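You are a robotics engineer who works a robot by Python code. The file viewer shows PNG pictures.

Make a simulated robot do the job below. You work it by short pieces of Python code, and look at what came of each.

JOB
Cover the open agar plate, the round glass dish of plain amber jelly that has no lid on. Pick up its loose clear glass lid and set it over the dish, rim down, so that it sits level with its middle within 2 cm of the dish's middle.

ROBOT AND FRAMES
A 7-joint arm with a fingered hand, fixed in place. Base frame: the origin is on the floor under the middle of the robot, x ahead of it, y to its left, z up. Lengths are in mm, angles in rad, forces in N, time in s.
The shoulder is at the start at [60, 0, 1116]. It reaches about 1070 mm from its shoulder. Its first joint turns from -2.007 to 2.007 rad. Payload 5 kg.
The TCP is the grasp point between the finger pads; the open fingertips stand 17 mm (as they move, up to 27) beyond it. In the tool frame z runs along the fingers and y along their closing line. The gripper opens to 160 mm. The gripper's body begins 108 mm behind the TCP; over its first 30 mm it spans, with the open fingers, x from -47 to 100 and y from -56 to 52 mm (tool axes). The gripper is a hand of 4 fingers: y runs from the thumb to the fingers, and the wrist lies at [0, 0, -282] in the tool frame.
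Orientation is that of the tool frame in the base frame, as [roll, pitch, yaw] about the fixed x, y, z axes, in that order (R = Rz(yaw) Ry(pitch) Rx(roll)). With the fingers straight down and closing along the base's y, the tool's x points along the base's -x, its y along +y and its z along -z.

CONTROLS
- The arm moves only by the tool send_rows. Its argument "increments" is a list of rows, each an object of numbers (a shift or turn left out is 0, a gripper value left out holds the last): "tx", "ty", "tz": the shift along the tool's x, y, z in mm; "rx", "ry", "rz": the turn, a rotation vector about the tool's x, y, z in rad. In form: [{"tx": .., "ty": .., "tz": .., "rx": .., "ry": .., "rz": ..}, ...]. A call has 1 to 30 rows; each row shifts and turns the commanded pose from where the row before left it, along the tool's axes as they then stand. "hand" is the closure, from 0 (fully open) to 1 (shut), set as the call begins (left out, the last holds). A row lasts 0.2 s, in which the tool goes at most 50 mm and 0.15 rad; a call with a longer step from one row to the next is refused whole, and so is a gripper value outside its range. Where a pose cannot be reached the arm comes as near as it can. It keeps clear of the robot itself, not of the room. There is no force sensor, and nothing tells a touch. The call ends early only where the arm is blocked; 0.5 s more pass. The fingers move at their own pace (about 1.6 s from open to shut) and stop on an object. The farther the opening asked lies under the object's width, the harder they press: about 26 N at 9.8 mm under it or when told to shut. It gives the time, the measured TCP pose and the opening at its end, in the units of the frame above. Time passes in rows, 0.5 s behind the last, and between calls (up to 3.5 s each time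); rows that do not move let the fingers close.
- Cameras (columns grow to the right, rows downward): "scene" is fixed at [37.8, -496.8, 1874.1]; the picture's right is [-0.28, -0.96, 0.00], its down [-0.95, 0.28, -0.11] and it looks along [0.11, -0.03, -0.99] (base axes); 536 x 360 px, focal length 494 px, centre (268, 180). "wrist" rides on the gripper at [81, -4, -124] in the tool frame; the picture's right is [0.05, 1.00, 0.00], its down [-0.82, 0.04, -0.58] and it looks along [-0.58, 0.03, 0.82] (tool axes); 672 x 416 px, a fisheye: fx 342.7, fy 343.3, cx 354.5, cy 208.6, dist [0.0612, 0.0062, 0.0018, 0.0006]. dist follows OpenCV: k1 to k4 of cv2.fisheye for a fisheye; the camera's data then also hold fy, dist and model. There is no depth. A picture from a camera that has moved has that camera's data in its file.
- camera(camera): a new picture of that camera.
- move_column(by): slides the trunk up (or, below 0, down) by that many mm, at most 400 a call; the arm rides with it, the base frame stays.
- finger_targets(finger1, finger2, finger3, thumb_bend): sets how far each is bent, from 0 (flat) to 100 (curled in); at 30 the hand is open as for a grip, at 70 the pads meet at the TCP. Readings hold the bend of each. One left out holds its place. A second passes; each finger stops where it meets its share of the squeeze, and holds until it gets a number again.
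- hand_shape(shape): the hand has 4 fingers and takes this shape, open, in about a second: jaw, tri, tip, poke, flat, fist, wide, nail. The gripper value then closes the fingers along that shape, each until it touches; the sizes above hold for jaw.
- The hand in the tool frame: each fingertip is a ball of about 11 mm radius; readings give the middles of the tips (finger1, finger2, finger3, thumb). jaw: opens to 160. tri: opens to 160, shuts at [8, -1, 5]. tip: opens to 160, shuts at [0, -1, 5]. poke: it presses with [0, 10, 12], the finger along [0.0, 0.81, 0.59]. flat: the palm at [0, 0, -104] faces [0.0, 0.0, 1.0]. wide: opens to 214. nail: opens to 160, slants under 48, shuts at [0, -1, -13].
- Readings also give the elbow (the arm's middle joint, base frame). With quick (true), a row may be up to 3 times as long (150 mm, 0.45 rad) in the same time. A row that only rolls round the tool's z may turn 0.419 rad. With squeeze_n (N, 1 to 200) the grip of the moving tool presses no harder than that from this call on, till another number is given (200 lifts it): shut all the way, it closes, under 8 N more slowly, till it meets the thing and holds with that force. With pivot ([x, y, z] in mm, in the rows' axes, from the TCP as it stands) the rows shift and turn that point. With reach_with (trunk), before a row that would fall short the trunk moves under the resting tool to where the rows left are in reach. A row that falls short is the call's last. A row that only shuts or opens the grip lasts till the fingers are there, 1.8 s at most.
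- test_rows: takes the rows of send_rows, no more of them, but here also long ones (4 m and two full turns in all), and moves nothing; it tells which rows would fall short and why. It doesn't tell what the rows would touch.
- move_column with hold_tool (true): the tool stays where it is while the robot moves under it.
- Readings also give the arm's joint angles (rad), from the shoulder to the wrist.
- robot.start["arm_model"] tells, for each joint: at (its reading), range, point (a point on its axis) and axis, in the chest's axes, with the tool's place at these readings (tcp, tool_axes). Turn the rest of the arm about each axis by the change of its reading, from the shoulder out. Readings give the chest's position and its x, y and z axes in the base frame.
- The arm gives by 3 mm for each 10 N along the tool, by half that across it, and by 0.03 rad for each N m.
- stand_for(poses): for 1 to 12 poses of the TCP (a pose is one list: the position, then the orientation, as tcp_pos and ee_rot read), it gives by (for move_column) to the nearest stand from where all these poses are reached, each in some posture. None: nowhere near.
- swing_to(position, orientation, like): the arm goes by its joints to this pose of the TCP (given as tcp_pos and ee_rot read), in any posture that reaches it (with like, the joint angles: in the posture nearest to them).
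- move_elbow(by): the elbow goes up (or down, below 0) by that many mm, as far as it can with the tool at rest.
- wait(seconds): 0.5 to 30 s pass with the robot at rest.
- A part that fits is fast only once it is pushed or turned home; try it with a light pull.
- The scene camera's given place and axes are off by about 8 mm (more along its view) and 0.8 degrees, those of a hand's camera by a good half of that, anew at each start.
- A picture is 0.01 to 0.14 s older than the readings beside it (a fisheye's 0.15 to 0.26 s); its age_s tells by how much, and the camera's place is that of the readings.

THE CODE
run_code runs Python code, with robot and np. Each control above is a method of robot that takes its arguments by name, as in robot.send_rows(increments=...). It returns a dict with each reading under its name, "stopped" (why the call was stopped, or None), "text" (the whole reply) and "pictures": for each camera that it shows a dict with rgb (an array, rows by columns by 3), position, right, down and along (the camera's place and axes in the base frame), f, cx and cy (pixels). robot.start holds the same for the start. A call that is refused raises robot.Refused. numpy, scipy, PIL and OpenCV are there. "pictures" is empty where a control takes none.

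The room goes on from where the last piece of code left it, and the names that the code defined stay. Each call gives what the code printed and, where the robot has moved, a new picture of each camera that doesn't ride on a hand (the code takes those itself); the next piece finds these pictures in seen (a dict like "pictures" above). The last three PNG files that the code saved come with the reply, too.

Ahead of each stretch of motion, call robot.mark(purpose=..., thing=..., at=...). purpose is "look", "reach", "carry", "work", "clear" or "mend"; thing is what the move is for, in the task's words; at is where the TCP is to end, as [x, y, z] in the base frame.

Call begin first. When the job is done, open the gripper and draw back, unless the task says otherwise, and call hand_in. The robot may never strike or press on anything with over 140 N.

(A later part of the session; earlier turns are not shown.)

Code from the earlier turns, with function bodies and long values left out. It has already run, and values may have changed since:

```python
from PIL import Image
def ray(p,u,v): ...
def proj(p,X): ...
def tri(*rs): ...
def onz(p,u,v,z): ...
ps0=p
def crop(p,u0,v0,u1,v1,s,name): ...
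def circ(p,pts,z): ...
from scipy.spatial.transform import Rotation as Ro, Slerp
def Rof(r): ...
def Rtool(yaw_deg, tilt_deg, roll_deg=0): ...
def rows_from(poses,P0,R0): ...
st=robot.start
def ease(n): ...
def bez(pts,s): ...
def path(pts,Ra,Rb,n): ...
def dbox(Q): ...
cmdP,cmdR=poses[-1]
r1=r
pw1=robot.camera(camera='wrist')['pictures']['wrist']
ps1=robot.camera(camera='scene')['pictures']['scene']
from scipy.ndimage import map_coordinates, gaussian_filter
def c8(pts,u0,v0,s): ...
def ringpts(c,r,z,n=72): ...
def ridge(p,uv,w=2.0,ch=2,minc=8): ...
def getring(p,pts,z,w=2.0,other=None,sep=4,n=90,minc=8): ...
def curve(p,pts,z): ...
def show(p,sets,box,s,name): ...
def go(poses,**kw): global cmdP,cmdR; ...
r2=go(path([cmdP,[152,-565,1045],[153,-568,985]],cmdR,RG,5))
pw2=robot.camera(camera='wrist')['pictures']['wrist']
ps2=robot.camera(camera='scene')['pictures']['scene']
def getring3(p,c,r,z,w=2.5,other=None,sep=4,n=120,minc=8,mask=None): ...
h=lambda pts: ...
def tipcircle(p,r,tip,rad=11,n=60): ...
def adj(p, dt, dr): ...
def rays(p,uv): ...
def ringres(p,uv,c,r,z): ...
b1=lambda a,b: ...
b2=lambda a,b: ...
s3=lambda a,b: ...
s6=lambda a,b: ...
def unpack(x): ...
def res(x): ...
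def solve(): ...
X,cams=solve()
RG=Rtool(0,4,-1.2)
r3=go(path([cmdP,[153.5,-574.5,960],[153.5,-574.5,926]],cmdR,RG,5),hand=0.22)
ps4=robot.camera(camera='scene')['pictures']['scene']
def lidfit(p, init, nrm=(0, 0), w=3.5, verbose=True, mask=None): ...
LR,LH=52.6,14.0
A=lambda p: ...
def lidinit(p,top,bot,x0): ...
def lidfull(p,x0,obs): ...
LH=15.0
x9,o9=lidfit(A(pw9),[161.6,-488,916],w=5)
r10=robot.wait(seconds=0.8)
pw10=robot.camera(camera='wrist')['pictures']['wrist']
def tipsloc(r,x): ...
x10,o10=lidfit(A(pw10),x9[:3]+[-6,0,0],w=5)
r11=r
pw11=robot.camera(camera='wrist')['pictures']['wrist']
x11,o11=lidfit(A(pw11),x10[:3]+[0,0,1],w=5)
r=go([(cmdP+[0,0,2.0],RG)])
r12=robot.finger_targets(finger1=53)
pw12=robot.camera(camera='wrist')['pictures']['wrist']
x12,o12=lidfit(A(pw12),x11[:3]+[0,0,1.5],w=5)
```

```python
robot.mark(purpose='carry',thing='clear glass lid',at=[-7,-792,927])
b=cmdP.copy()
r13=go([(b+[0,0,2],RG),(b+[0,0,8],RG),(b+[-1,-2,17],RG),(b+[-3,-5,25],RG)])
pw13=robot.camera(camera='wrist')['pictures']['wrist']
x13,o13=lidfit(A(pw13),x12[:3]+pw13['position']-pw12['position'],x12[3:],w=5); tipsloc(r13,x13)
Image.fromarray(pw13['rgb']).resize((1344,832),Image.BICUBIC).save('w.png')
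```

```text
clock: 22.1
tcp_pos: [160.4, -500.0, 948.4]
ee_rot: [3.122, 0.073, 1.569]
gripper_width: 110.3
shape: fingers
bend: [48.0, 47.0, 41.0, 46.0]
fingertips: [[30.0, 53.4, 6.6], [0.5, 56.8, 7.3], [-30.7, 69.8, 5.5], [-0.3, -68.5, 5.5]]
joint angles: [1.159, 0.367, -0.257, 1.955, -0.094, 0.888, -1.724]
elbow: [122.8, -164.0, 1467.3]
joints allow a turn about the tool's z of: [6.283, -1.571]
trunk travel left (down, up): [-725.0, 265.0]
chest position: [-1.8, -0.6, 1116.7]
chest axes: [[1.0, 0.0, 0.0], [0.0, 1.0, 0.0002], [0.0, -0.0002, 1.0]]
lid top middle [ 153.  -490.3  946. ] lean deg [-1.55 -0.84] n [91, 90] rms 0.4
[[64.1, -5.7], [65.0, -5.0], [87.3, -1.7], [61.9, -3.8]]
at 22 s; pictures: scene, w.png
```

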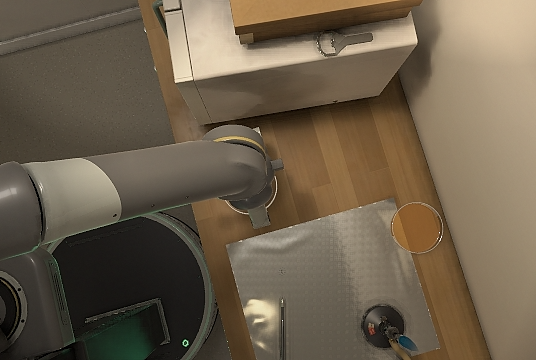

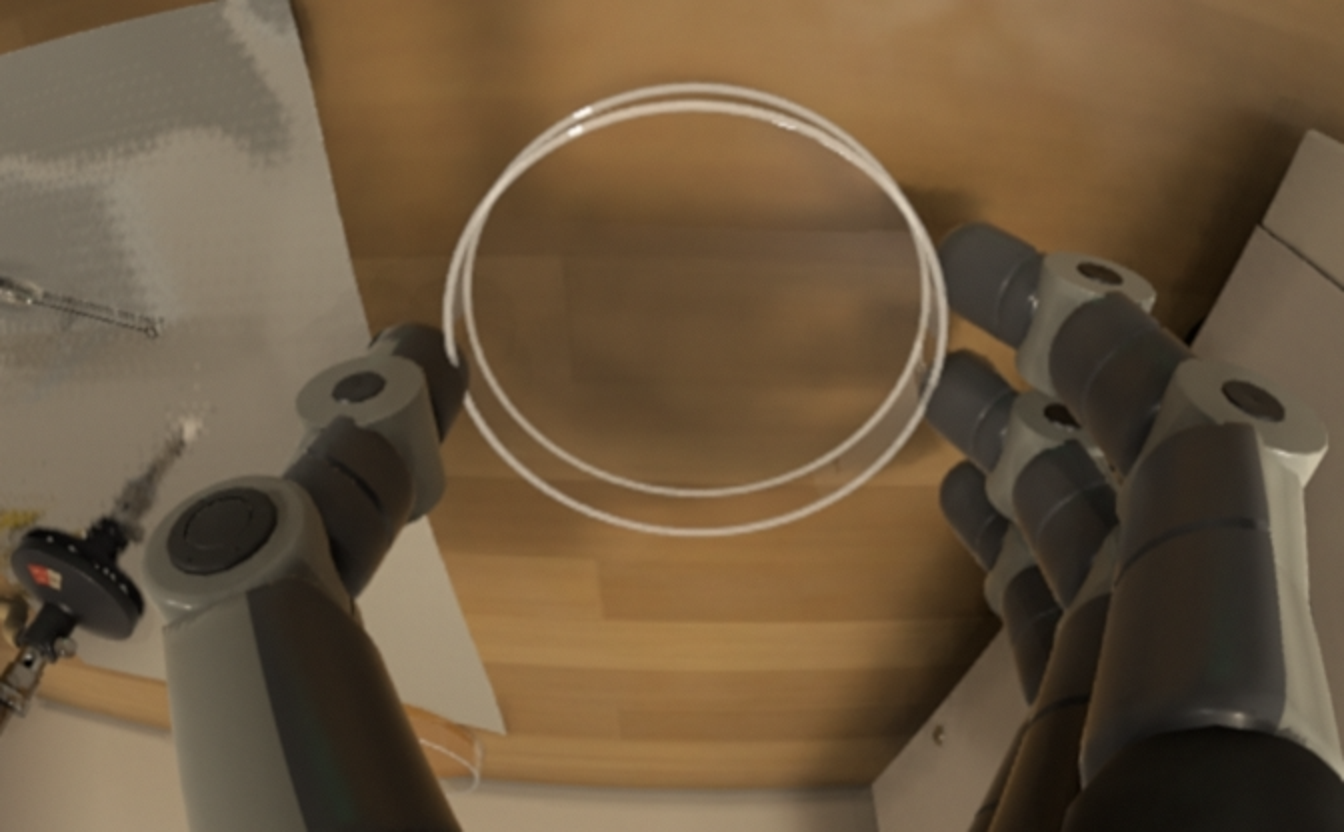

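```python
qs=adj(ps4,X[0:3],X[3:6])
for z in (1050,1100,1150,1200,1250): print(z,(onz(qs,328.3,158,z)-np.array(r3['tcp_pos'])).round(),(onz(qs,321,170,z)-np.array(r3['tcp_pos'])).round())
s1=adj(ps1,X[0:3],X[3:6]); s2=adj(ps2,X[0:3],X[3:6])
# the plug on the wrist, in the tool frame, from three scene pictures
def intool(r,od): return Rof(r).T@(od[0]-np.array(r['tcp_pos'])),Rof(r).T@od[1]
print(tri(intool(r1,ray(s1,917/3-.5,463/3-.5)),intool(r2,ray(s2,990/3-.5,453/3-.5)),intool(r3,ray(qs,328.3,158)),intool(st,ray(adj(ps0,X[0:3],X[3:6]),-50,50))) if False else tri(intool(r1,ray(s1,917/3-.5,463/3-.5)),intool(r2,ray(s2,990/3-.5,453/3-.5)),intool(r3,ray(qs,328.3,158))))
off=x13[:3]-np.array(r13['tcp_pos']);print(off)
for tilt in (3,3.5,4,4.5):
    R=Rtool(0,tilt,-1.2)
    for dy in (-793,-797):
        r=robot.test_rows(increments=rows_from([([60,-680,970],R),([-2,dy,955],R),([-2,dy,927],R)],cmdP,cmdR))
        print(tilt,dy,r['text'].split('\n')[0])
```

```text
1050 [ -2. -61. 124.] [-19. -43. 124.]
1100 [ -9. -53. 174.] [-24. -36. 174.]
1150 [-15. -45. 224.] [-30. -29. 224.]
1200 [-22. -36. 274.] [-36. -22. 274.]
1250 [-29. -28. 324.] [-41. -15. 324.]
(array([ -64.419,   -5.872, -174.937]), [0.3, 0.6, 0.3])
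[-7.422  9.688 -2.401]
3 -793 would fall short: row 2 (row 2: the arm is stretched; short by 6.0 mm and 0.0 rad; another posture of the arm reaches the last pose; with reach_with the robot looks for a place from which the rows are in reach)
3 -797 would fall short: row 2, 3 (row 2: the arm is stretched; short by 11.0 mm and 0.0 rad; the last pose is in reach with the trunk moved by 50.0 mm; with reach_with the robot looks for a place from which the rows are in reach)
3.5 -793 would fall short: row 2 (row 2: the arm is stretched; short by 3.0 mm and 0.0 rad; another posture of the arm reaches the last pose; with reach_with the robot looks for a place from which the rows are in reach)
3.5 -797 would fall short: row 2, 3 (row 2: the arm is stretched; short by 8.0 mm and 0.0 rad; the last pose is in reach with the trunk moved by 50.0 mm; with reach_with the robot looks for a place from which the rows are in reach)
4 -793 every row is in reach
4 -797 would fall short: row 2 (row 2: the arm is stretched; short by 4.0 mm and 0.0 rad; another posture of the arm reaches the last pose; with reach_with the robot looks for a place from which the rows are in reach)
4.5 -793 every row is in reach
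4.5 -797 every row is in reach
at 22 s; pictures: scene
```

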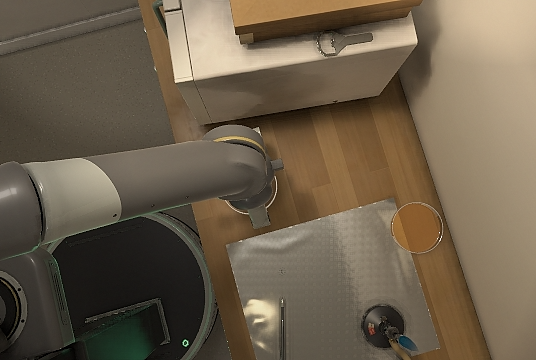

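```python
S=adj(ps0,X[0:3],X[3:6])
g=ps0['rgb'].astype(float).sum(2)
for v in (120,160,195,205,260,290,330):
    u0=int(round(400+(v-78)*(492.6-400)/(359-78)));seg=g[v,u0-5:u0+6];j=seg.argmin();u=u0-5+j
    print('scene',v,u,onz(S,u,v,901).round(1))
for nm,p_ in (('w1',pw1),('w2',pw2),('w13',pw13)):
    q=A(p_);bch=p_['rgb'][:,:,2].astype(float)/p_['rgb'][:,:,0].clip(1)
    for xx in (60,120,180):
        ys=np.linspace(-825,-880,111);uv=proj(q,np.c_[np.full(111,xx),ys,np.full(111,901)])
        pr=map_coordinates(gaussian_filter(bch,1),[uv[:,1],uv[:,0]],order=1);j=np.argmax(pr>(pr[:10].mean()+pr[-10:].mean())/2)
        print(nm,xx,ys[j])
crop(ps1,270,130,330,180,14,'a.png')
ps13=robot.camera(camera='scene')['pictures']['scene'];crop(ps13,250,140,310,190,14,'b.png')
```

```text
scene 120 412 [ 199.4 -846.3  901. ]
scene 160 426 [ 113.3 -848.5  901. ]
scene 195 437 [  40.2 -848.   901. ]
scene 205 440 [  19.6 -847.5  901. ]
scene 260 458 [ -92.6 -848.1  901. ]
scene 290 468 [-152.6 -848.7  901. ]
scene 330 481 [-231. -849.  901.]
w1 60 -849.5
w1 120 -848.5
w1 180 -848.5
w2 60 -849.0
w2 120 -848.5
w2 180 -848.5
w13 60 -853.5
w13 120 -852.0
w13 180 -853.0
at 22 s; pictures: a.png, b.png
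```

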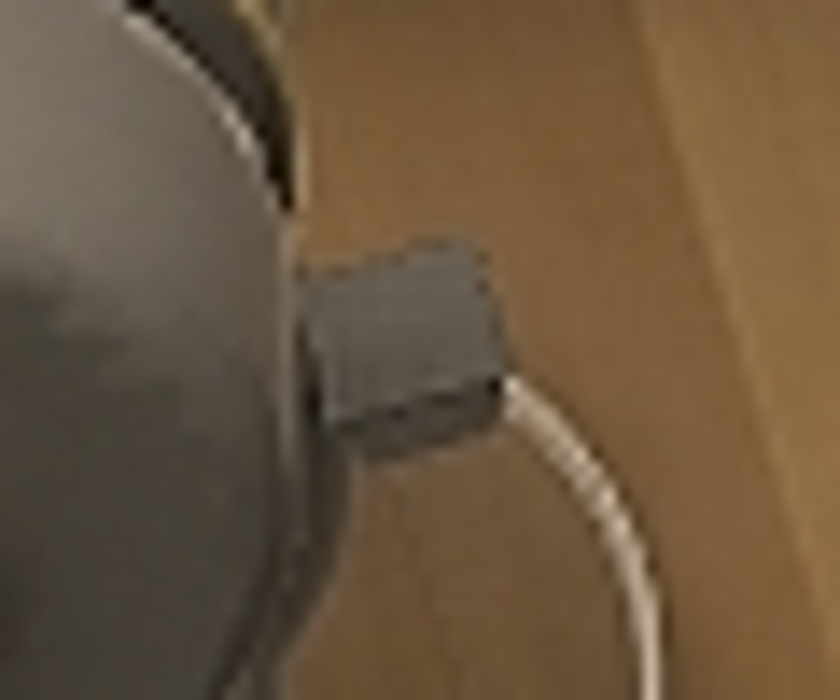

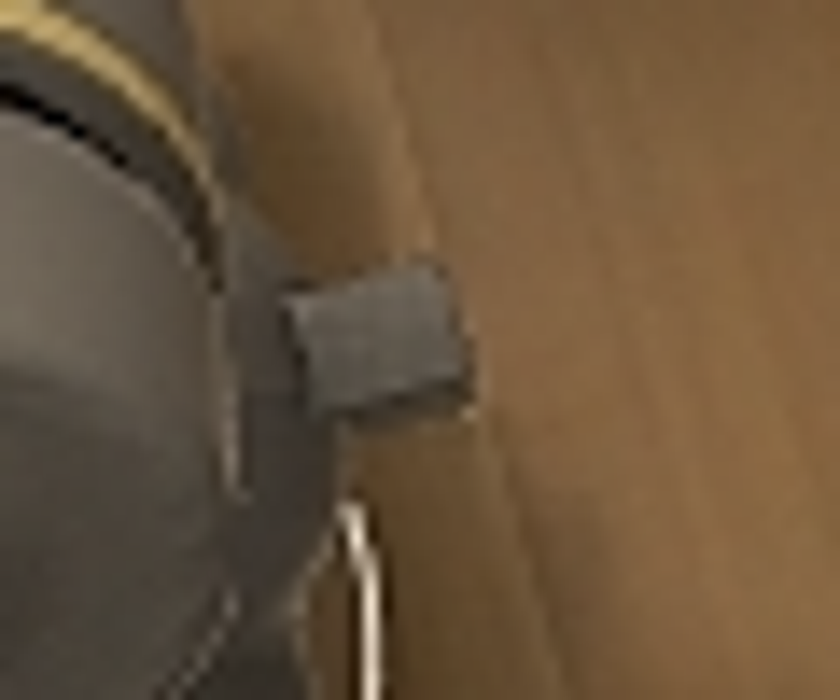

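```python
offT=Rof(r13).T@off
RP=Rtool(0,5.5,-0.4)
tgt=np.array([-7,-767,957])-RP@offT
poses=path([cmdP,[135,-560,975],[20,-715,980],tgt],cmdR,RP,12)
t=robot.test_rows(increments=rows_from(poses+[(np.array([-9,-785,945])-RP@offT,RP),(np.array([-9,-785,922])-RP@offT,RP)],cmdP,cmdR))['text'];print(t)
assert t.startswith('every')
robot.mark(purpose='carry',thing='clear glass lid',at=[float(v) for v in np.array([-9,-784,924])-RP@offT])
r14=go(poses+[(tgt,RP)])
pw14=robot.camera(camera='wrist')['pictures']['wrist']
ps14=robot.camera(camera='scene')['pictures']['scene']
Image.fromarray(pw14['rgb']).resize((1344,832),Image.BICUBIC).save('w.png')
crop(ps14,330,150,490,290,7,'s.png')
```

```text
every row is in reach
fingertips at the last pose, as now bent (base frame): [[51.0, -765.0, 915.0], [54.0, -795.0, 918.0], [67.0, -825.0, 922.0], [-71.0, -795.0, 918.0]]
clock: 25.1
tcp_pos: [-1.9, -776.3, 958.1]
ee_rot: [3.134, 0.099, 1.568]
gripper_width: 110.3
shape: fingers
bend: [48.0, 47.0, 41.0, 46.0]
fingertips: [[30.0, 53.4, 6.6], [0.5, 56.8, 7.3], [-30.7, 69.8, 5.5], [-0.3, -68.5, 5.5]]
joint angles: [1.569, 1.07, -0.253, 0.691, -0.209, 1.55, -2.19]
elbow: [49.6, -359.5, 1267.9]
joints allow a turn about the tool's z of: [5.585, -0.873]
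trunk travel left (down, up): [-725.0, 265.0]
chest position: [-1.8, -0.6, 1116.8]
chest axes: [[1.0, 0.0, 0.0], [0.0, 1.0, 0.0001], [0.0, -0.0001, 1.0]]
at 25 s; pictures: scene, w.png, s.png
```

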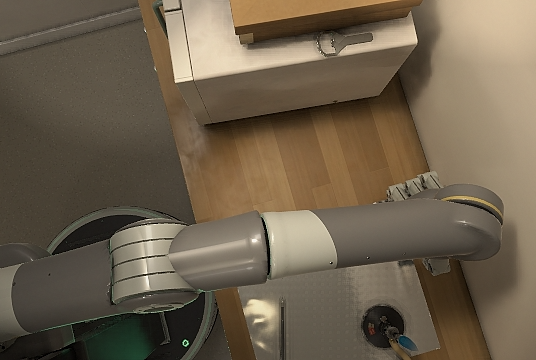

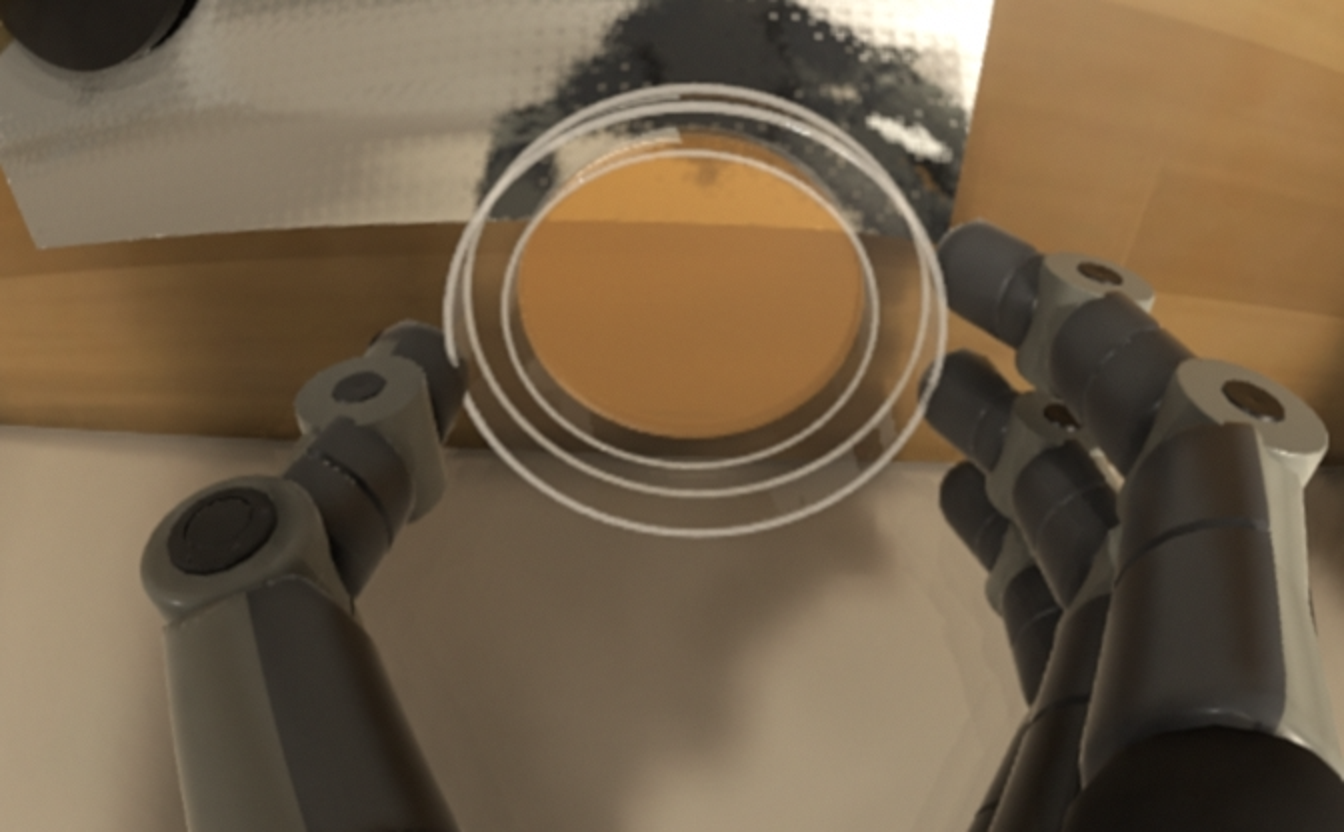

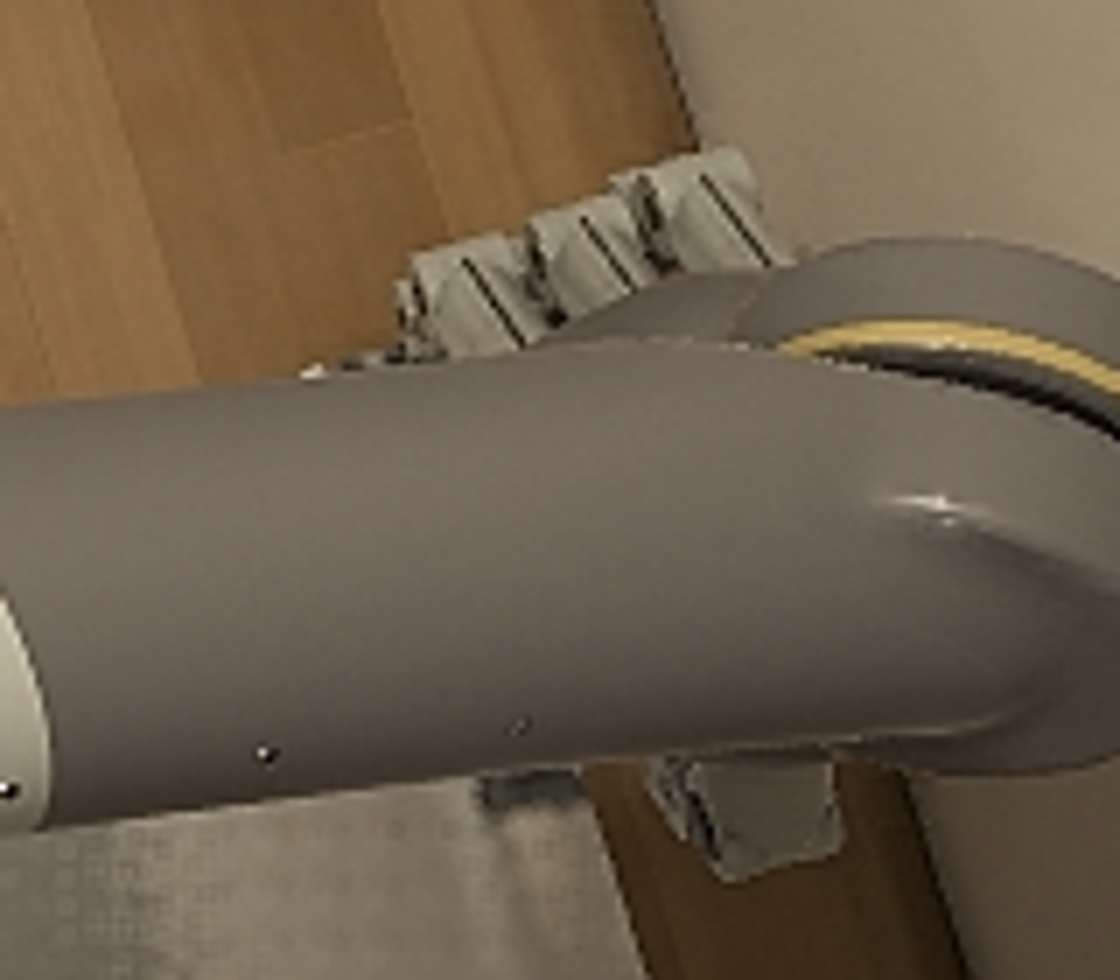

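```python
def rel(r,p,dz=922.0,c0=(-9,-784),w=4,mask=None,dmask=None):
    q=A(p)
    R=Rof(r);n0=R@nT;lean=[-n0[1],n0[0]]
    x,o=lidfit(q,np.array(q['position'])+np.array([q['right'],q['down'],q['along']]).T@lidC,lean,w=4,mask=mask)
    Rl=Ro.from_rotvec([x[3],x[4],0]).as_matrix()
    oth=np.vstack([proj(q,x[:3]+ringpts([0,0],LR+.35*k,-LH*k,720)@Rl.T) for k in(0,1)])
    D=getring3(q,c0,48.8,dz,w=w,other=oth,sep=4.5,mask=dmask)
    for z in (dz-2,dz,dz+2): print(' z',z,circ(q,D,z))
    print(' lid lower ring middle',(x[:3]-LH*Rl[:,2]).round(1))
    return x,o,D
q=A(pw13);lidC=np.array([q['right'],q['down'],q['along']])@(x13[:3]-q['position'])
nT=Rof(r13).T@Ro.from_rotvec([x13[3],x13[4],0]).as_matrix()[:,2]
d14=h([(690,152),(505,310),(690,466),(875,310),(560,420),(820,420)])
print(circ(A(pw14),d14,922))
x14,o14,D14=rel(r14,pw14,c0=circ(A(pw14),d14,922)[0])
show(pw14,o14+[D14],(200,30,500,290),4,'a.png')
q=A(pw14);bch=pw14['rgb'][:,:,2].astype(float)/pw14['rgb'][:,:,0].clip(1)
for xx in (-200,-160,62):
    ys=np.linspace(-835,-865,111);uv=proj(q,np.c_[np.full(111,xx),ys,np.full(111,901)])
    pr=map_coordinates(gaussian_filter(bch,1),[uv[:,1],uv[:,0]],order=1);j=np.argmax(pr>(pr[:10].mean()+pr[-10:].mean())/2);print(xx,ys[j])
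print(cmdP)
```

```text
(array([  -9.5, -782.3]), np.float64(48.5), np.float64(0.24))
lid top middle [  -7.7 -767.3  955. ] lean deg [-3.17 -0.13] n [91, 90] rms 0.41
ring 117 [  -9.2 -782.4] 48.6 0.07
 z 920.0 (array([  -9.2, -783.8]), np.float64(49.2), np.float64(0.07))
 z 922.0 (array([  -9.2, -782.4]), np.float64(48.6), np.float64(0.07))
 z 924.0 (array([  -9.2, -781.1]), np.float64(47.9), np.float64(0.07))
 lid lower ring middle [  -7.7 -768.2  940. ]
-200 -847.2727272727273
-160 -848.6363636363636
62 -837.1818181818181
[   0.46  -776.626  959.529]
at 25 s; pictures: a.png
```

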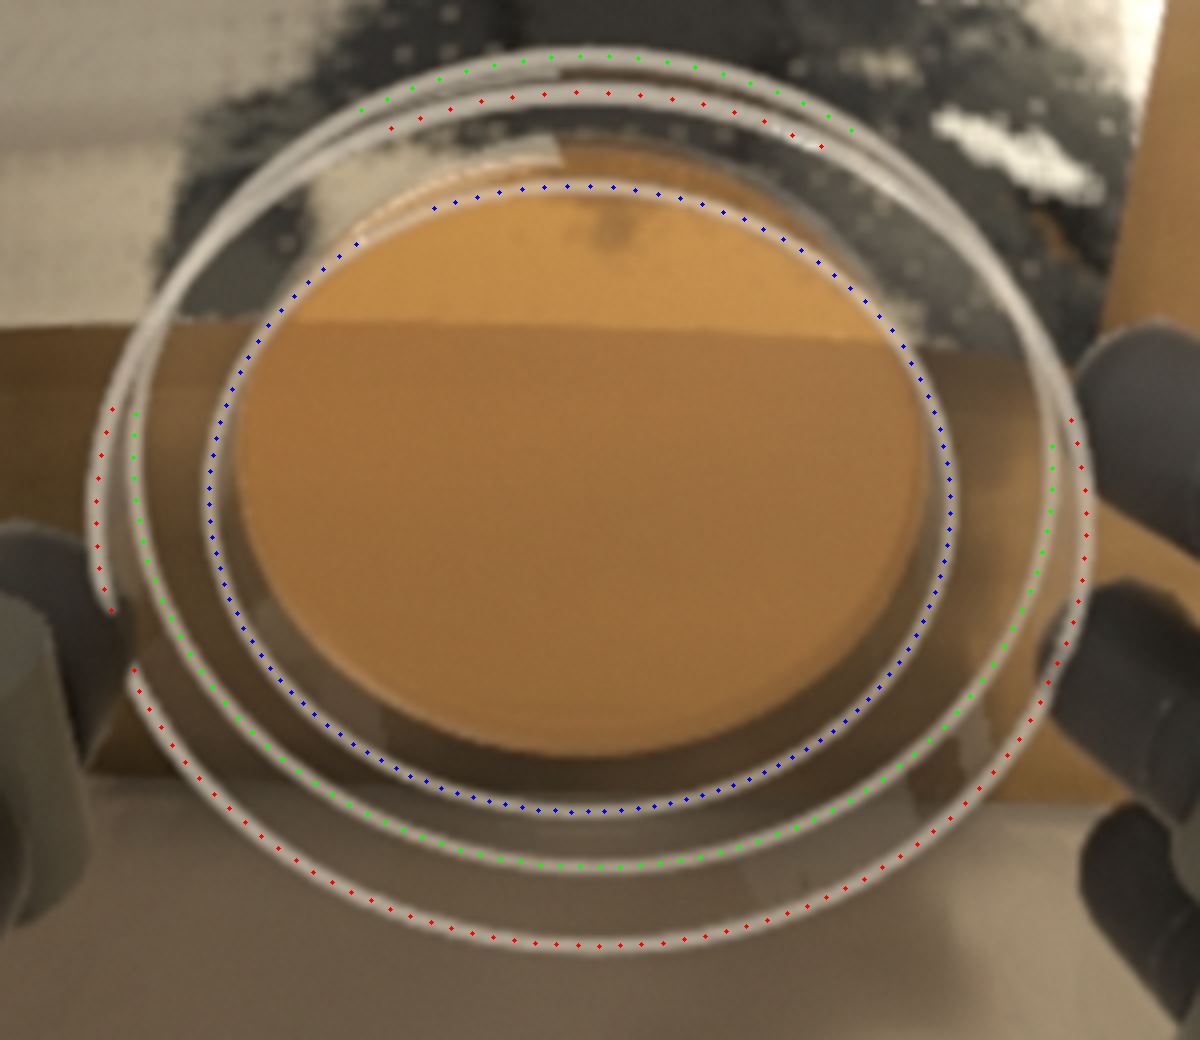

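```python
tgt=cmdP+np.array([-1.5,-14.8,-10.0])
r15=go(path([cmdP,cmdP+[-1.5,-13,-2],tgt],cmdR,RP,4)+[(tgt,RP)])
pw15=robot.camera(camera='wrist')['pictures']['wrist']
x15,o15,D15=rel(r15,pw15,dz=921.3,c0=(-9.2,-782.9),w=3)
show(pw15,o15+[D15],(200,30,500,290),4,'a.png')
Image.fromarray(pw15['rgb']).resize((1344,832),Image.BICUBIC).save('w.png')
```

```text
clock: 26.2
tcp_pos: [-2.5, -792.8, 949.0]
ee_rot: [3.137, 0.1, 1.57]
gripper_width: 110.3
shape: fingers
bend: [48.0, 47.0, 41.0, 46.0]
fingertips: [[30.0, 53.4, 6.6], [0.5, 56.8, 7.3], [-30.7, 69.8, 5.5], [-0.3, -68.5, 5.5]]
joint angles: [1.587, 1.173, -0.258, 0.513, -0.234, 1.642, -2.208]
elbow: [44.8, -372.5, 1233.5]
joints allow a turn about the tool's z of: [5.411, -0.873]
trunk travel left (down, up): [-725.0, 265.0]
chest position: [-1.8, -0.7, 1116.8]
chest axes: [[1.0, 0.0, 0.0], [0.0, 1.0, 0.0003], [0.0, -0.0003, 1.0]]
lid top middle [  -7.1 -783.1  944.9] lean deg [-3.46 -0.17] n [86, 87] rms 0.41
ring 87 [  -9.  -783.5] 48.6 0.05
 z 919.3 (array([  -9. , -784.7]), np.float64(49.3), np.float64(0.05))
 z 921.3 (array([  -9. , -783.5]), np.float64(48.6), np.float64(0.05))
 z 923.3 (array([  -9. , -782.3]), np.float64(47.9), np.float64(0.05))
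 lid lower ring middle [  -7.1 -784.   929.9]
at 26 s; pictures: scene, a.png, w.png
```

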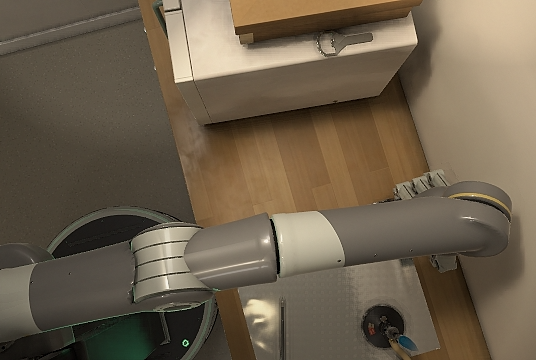

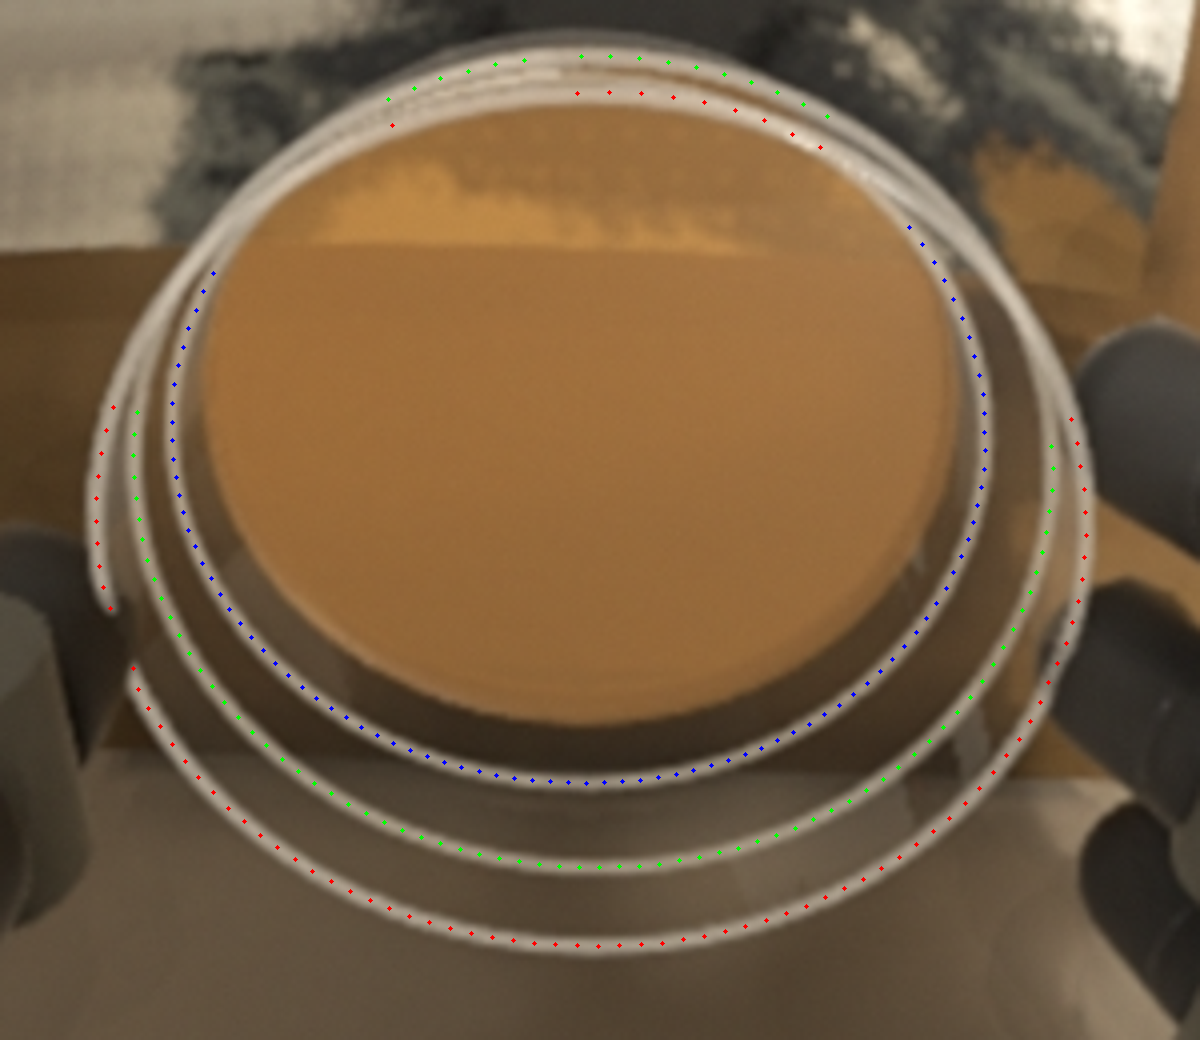

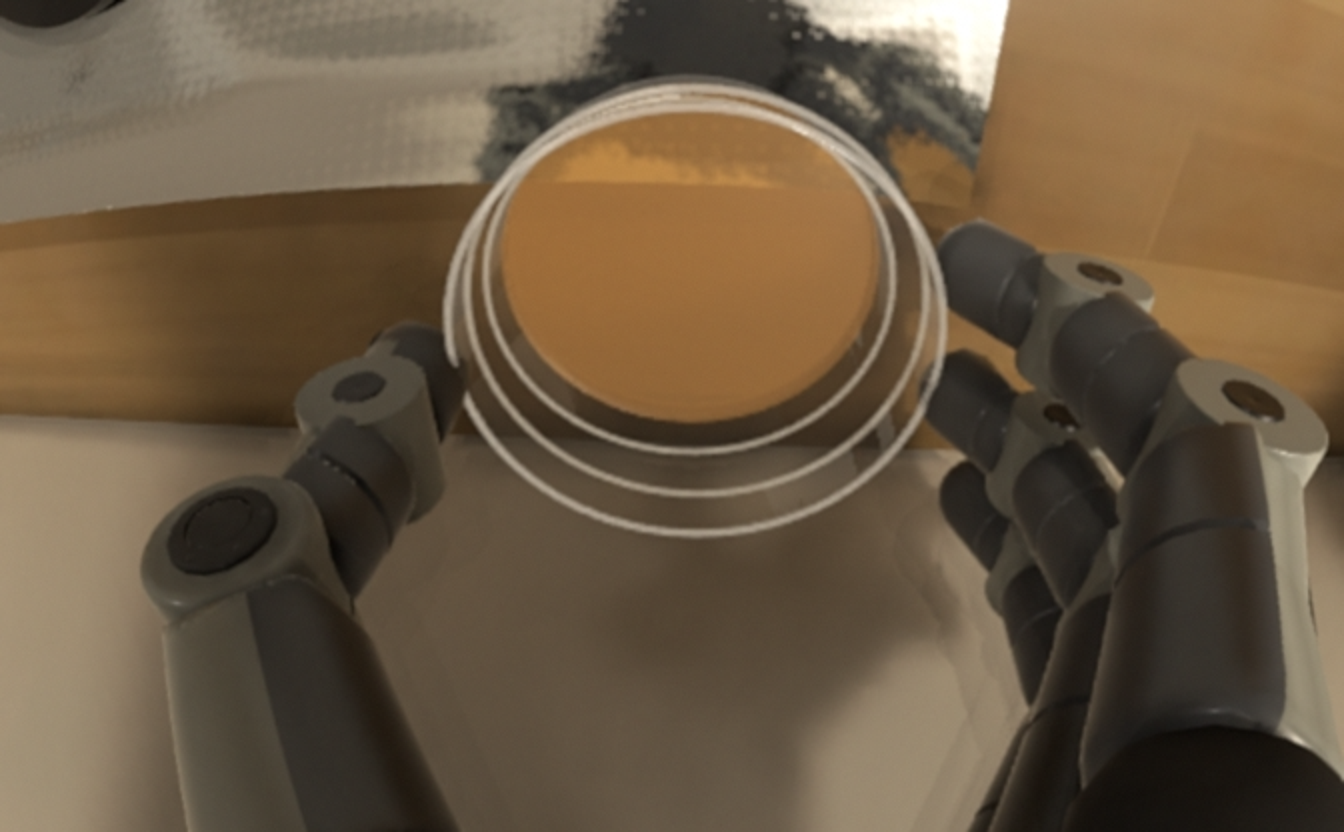

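```python
b=cmdP.copy()
r16=go([(b+[-2,0.3,-1.5],RP),(b+[-2,0.3,-4.5],RP),(b+[-2,0.3,-8],RP),(b+[-2,0.3,-11],RP)])
pw16=robot.camera(camera='wrist')['pictures']['wrist']
Image.fromarray(pw16['rgb']).resize((1344,832),Image.BICUBIC).save('w.png')
x16,o16,D16=rel(r16,pw16,dz=921.3,c0=(-9.0,-783.5),w=3,mask=lambda q:q[1]>0)
show(pw16,o16+[D16],(200,30,500,290),4,'a.png')
```

```text
clock: 27.3
tcp_pos: [-4.0, -791.2, 938.4]
ee_rot: [3.134, 0.097, 1.569]
gripper_width: 110.3
shape: fingers
bend: [48.0, 47.0, 41.0, 46.0]
fingertips: [[30.0, 53.4, 6.6], [0.5, 56.8, 7.3], [-30.7, 69.8, 5.5], [-0.3, -68.5, 5.5]]
joint angles: [1.588, 1.175, -0.253, 0.539, -0.225, 1.607, -2.199]
elbow: [44.8, -372.5, 1233.5]
joints allow a turn about the tool's z of: [5.411, -0.873]
trunk travel left (down, up): [-725.0, 265.0]
chest position: [-1.8, -0.8, 1116.7]
chest axes: [[1.0, 0.0, 0.0], [0.0, 1.0, 0.0003], [0.0, -0.0003, 1.0]]
lid top middle [ -10.2 -782.4  936.1] lean deg [-3.2  -0.04] n [93, 85] rms 0.45
ring 92 [ -10.1 -781.6] 48.3 0.06
 z 919.3 (array([ -10.1, -782.9]), np.float64(49.0), np.float64(0.06))
 z 921.3 (array([ -10.1, -781.6]), np.float64(48.3), np.float64(0.06))
 z 923.3 (array([ -10.1, -780.3]), np.float64(47.5), np.float64(0.06))
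 lid lower ring middle [ -10.2 -783.3  921.2]
at 27 s; pictures: scene, w.png, a.png
```

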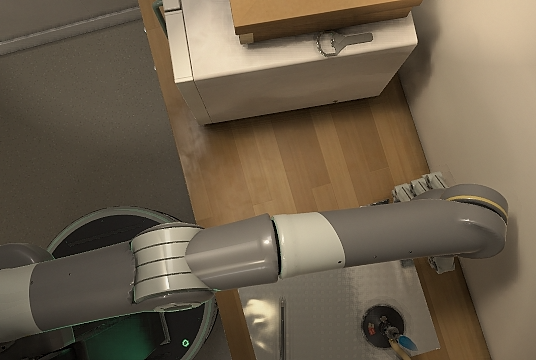

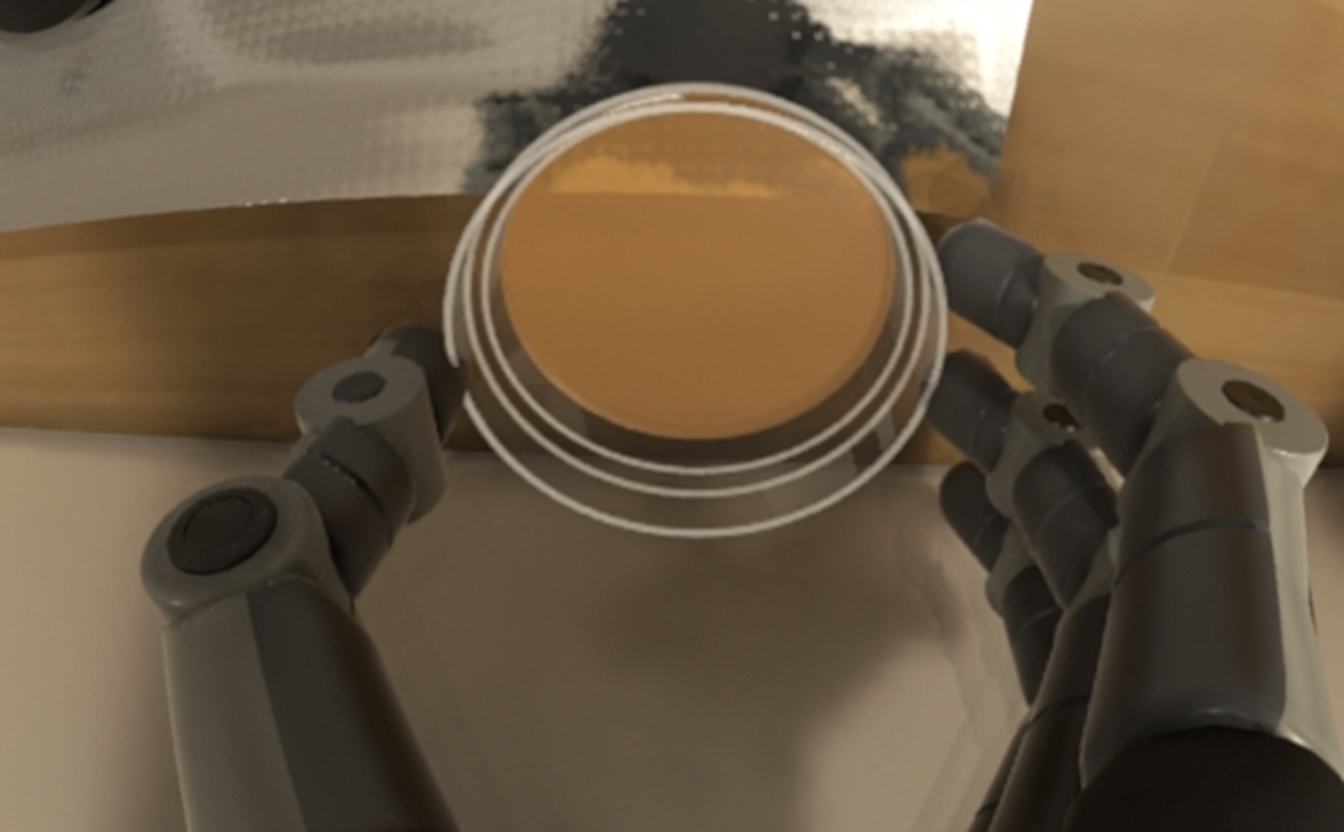

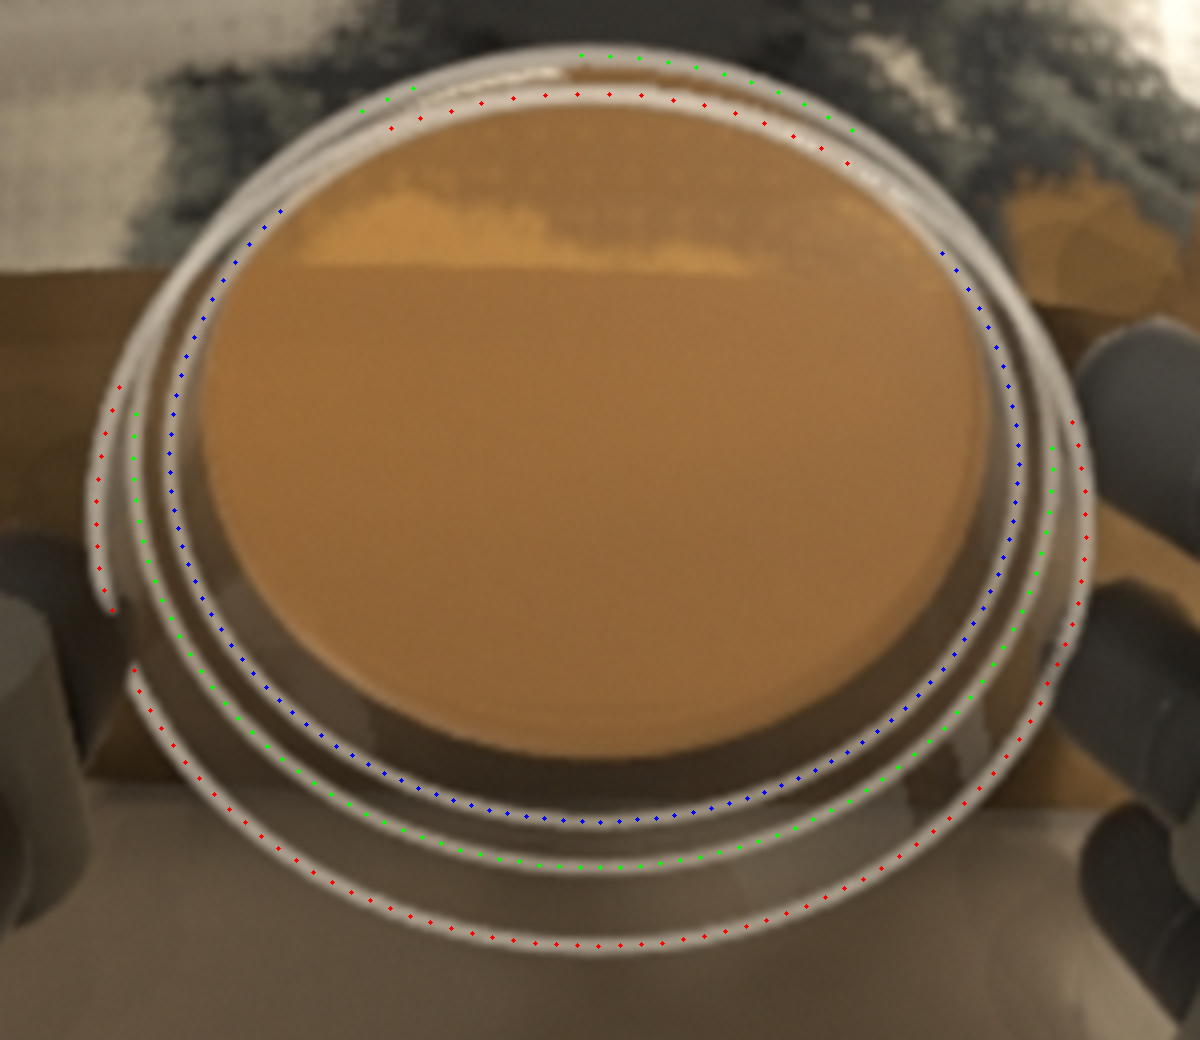

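```python
b=cmdP.copy()
r17=go([(b+[0,0.2,-3],RP),(b+[0,0.3,-7],RP),(b+[0,0.3,-10],RP),(b+[0,0.3,-12],RP)])
pw17=robot.camera(camera='wrist')['pictures']['wrist']
Image.fromarray(pw17['rgb']).resize((1344,832),Image.BICUBIC).save('w.png')
print(cmdP)
x17,o17,D17=rel(r17,pw17,dz=920.8,c0=(-9.7,-782.8),w=3)
show(pw17,o17+[D17],(200,30,500,290),4,'a.png')
```

```text
clock: 28.5
tcp_pos: [-4.3, -790.7, 927.2]
ee_rot: [3.134, 0.097, 1.569]
gripper_width: 110.2
shape: fingers
bend: [48.0, 47.0, 41.0, 46.0]
fingertips: [[30.0, 53.4, 6.6], [0.5, 56.8, 7.3], [-30.7, 69.8, 5.5], [-0.3, -68.5, 5.5]]
joint angles: [1.585, 1.171, -0.246, 0.576, -0.211, 1.564, -2.185]
elbow: [44.0, -370.4, 1231.7]
joints allow a turn about the tool's z of: [5.411, -0.873]
trunk travel left (down, up): [-725.0, 265.0]
chest position: [-1.8, -0.6, 1116.8]
chest axes: [[1.0, 0.0, 0.0], [0.0, 1.0, 0.0002], [0.0, -0.0002, 1.0]]
[  -3.04  -790.826  926.529]
lid top middle [ -10.2 -780.1  923.6] lean deg [-1.58  0.15] n [94, 83] rms 0.44
ring 98 [ -10.1 -780.4] 48.7 0.05
 z 918.8 (array([ -10.1, -781.8]), np.float64(49.5), np.float64(0.05))
 z 920.8 (array([ -10.1, -780.4]), np.float64(48.7), np.float64(0.05))
 z 922.8 (array([ -10.1, -779. ]), np.float64(47.9), np.float64(0.05))
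 lid lower ring middle [ -10.2 -780.5  908.6]
at 29 s; pictures: scene, w.png, a.png
```

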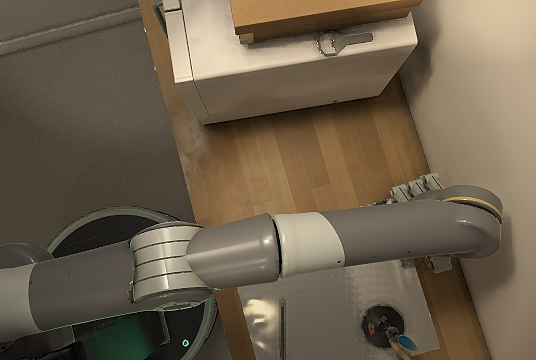

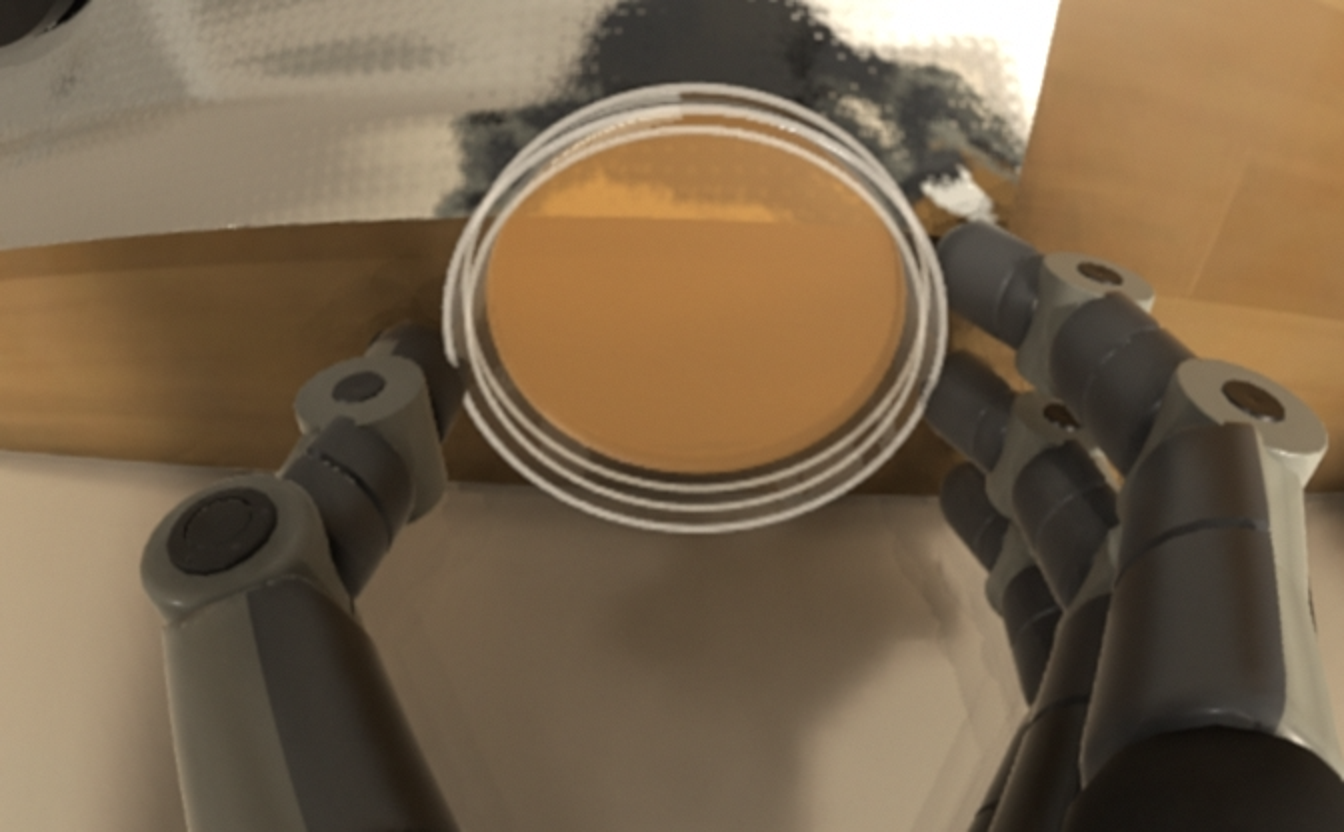

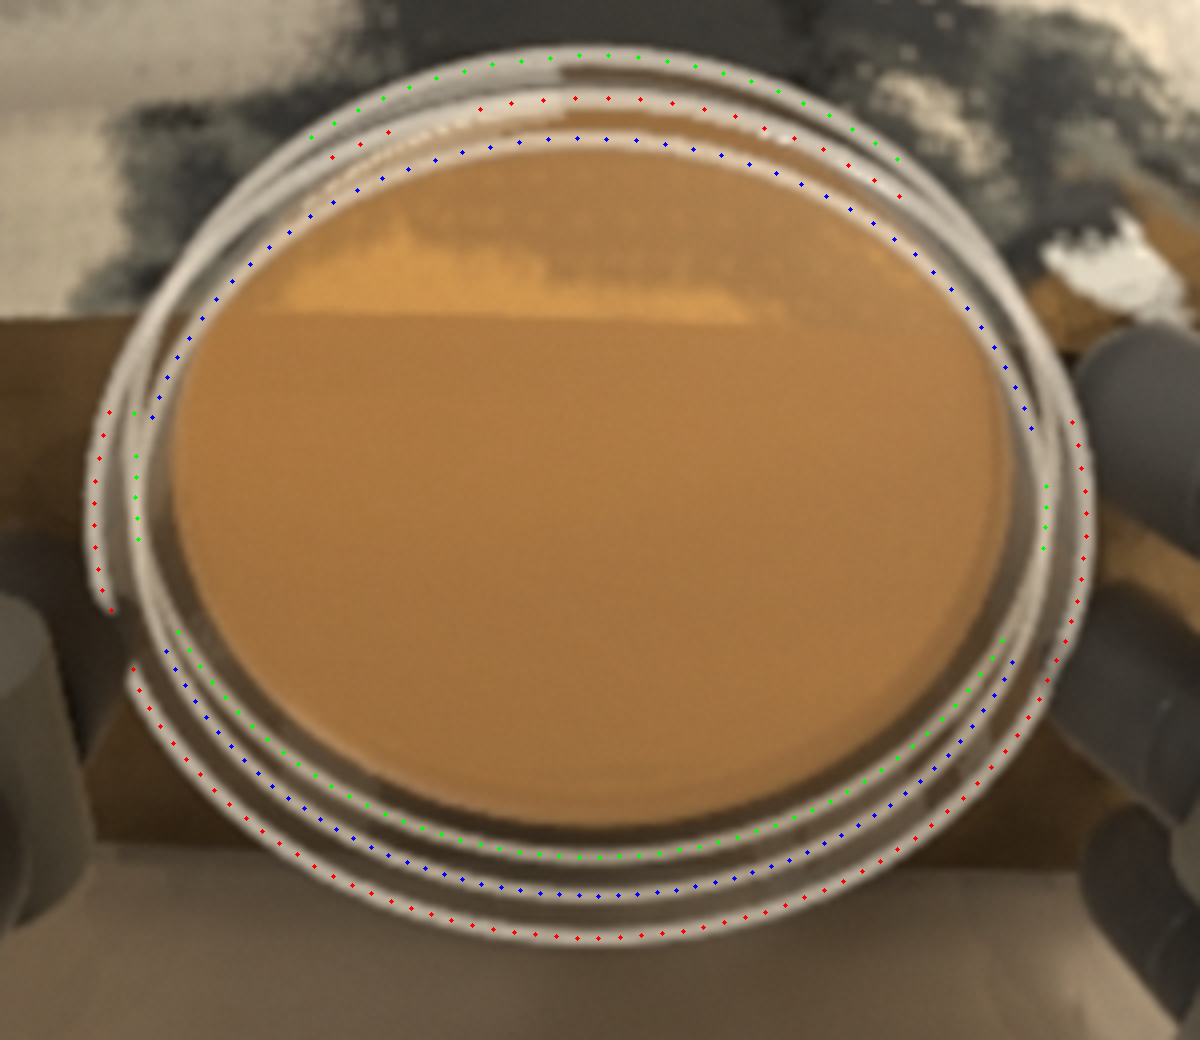

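```python
robot.mark(purpose='clear',thing='clear glass lid',at=[80,-580,1050])
r18=go([(cmdP+[0,0,-0.8],RP)],hand=0.0)
pw18=robot.camera(camera='wrist')['pictures']['wrist']
Image.fromarray(pw18['rgb']).resize((1344,832),Image.BICUBIC).save('w.png')
x18,o18=lidfit(A(pw18),x17[:3]+[0,0,-1],(0,0),w=3)
q=A(pw18)
oth=np.vstack([proj(q,x18[:3]+ringpts([0,0],LR+.35*k,-LH*k,720)) for k in(0,1)])
D18=getring3(q,(-10.1,-780.4),48.7,920.8,w=3,other=oth,sep=4.5)
lidfull(q,x18,o18)
show(pw18,o18+[D18],(200,30,500,290),4,'a.png')
```

```text
clock: 30.0
tcp_pos: [-4.3, -791.0, 927.0]
ee_rot: [3.135, 0.1, 1.57]
gripper_width: 159.1
shape: jaw
bend: [30.0, 30.0, 30.0, 30.0]
fingertips: [[29.8, 90.2, 5.9], [-0.4, 91.5, 6.0], [-30.2, 90.4, 7.0], [-0.6, -93.3, 3.9]]
joint angles: [1.585, 1.171, -0.246, 0.576, -0.211, 1.564, -2.185]
elbow: [44.0, -370.4, 1231.7]
joints allow a turn about the tool's z of: [5.411, -0.873]
trunk travel left (down, up): [-725.0, 265.0]
chest position: [-1.8, -0.7, 1116.8]
chest axes: [[1.0, 0.0, 0.0], [0.0, 1.0, 0.0003], [0.0, -0.0003, 1.0]]
lid top middle [  -9.7 -780.3  923.3] lean deg [0.04 0.16] n [98, 88] rms 0.42
ring 104 [ -10.  -781.9] 49.2 0.07
[  -9.7 -780.5  923.1] [0.13 0.15] [15.01  0.35] 0.25
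at 30 s; pictures: scene, w.png, a.png
```

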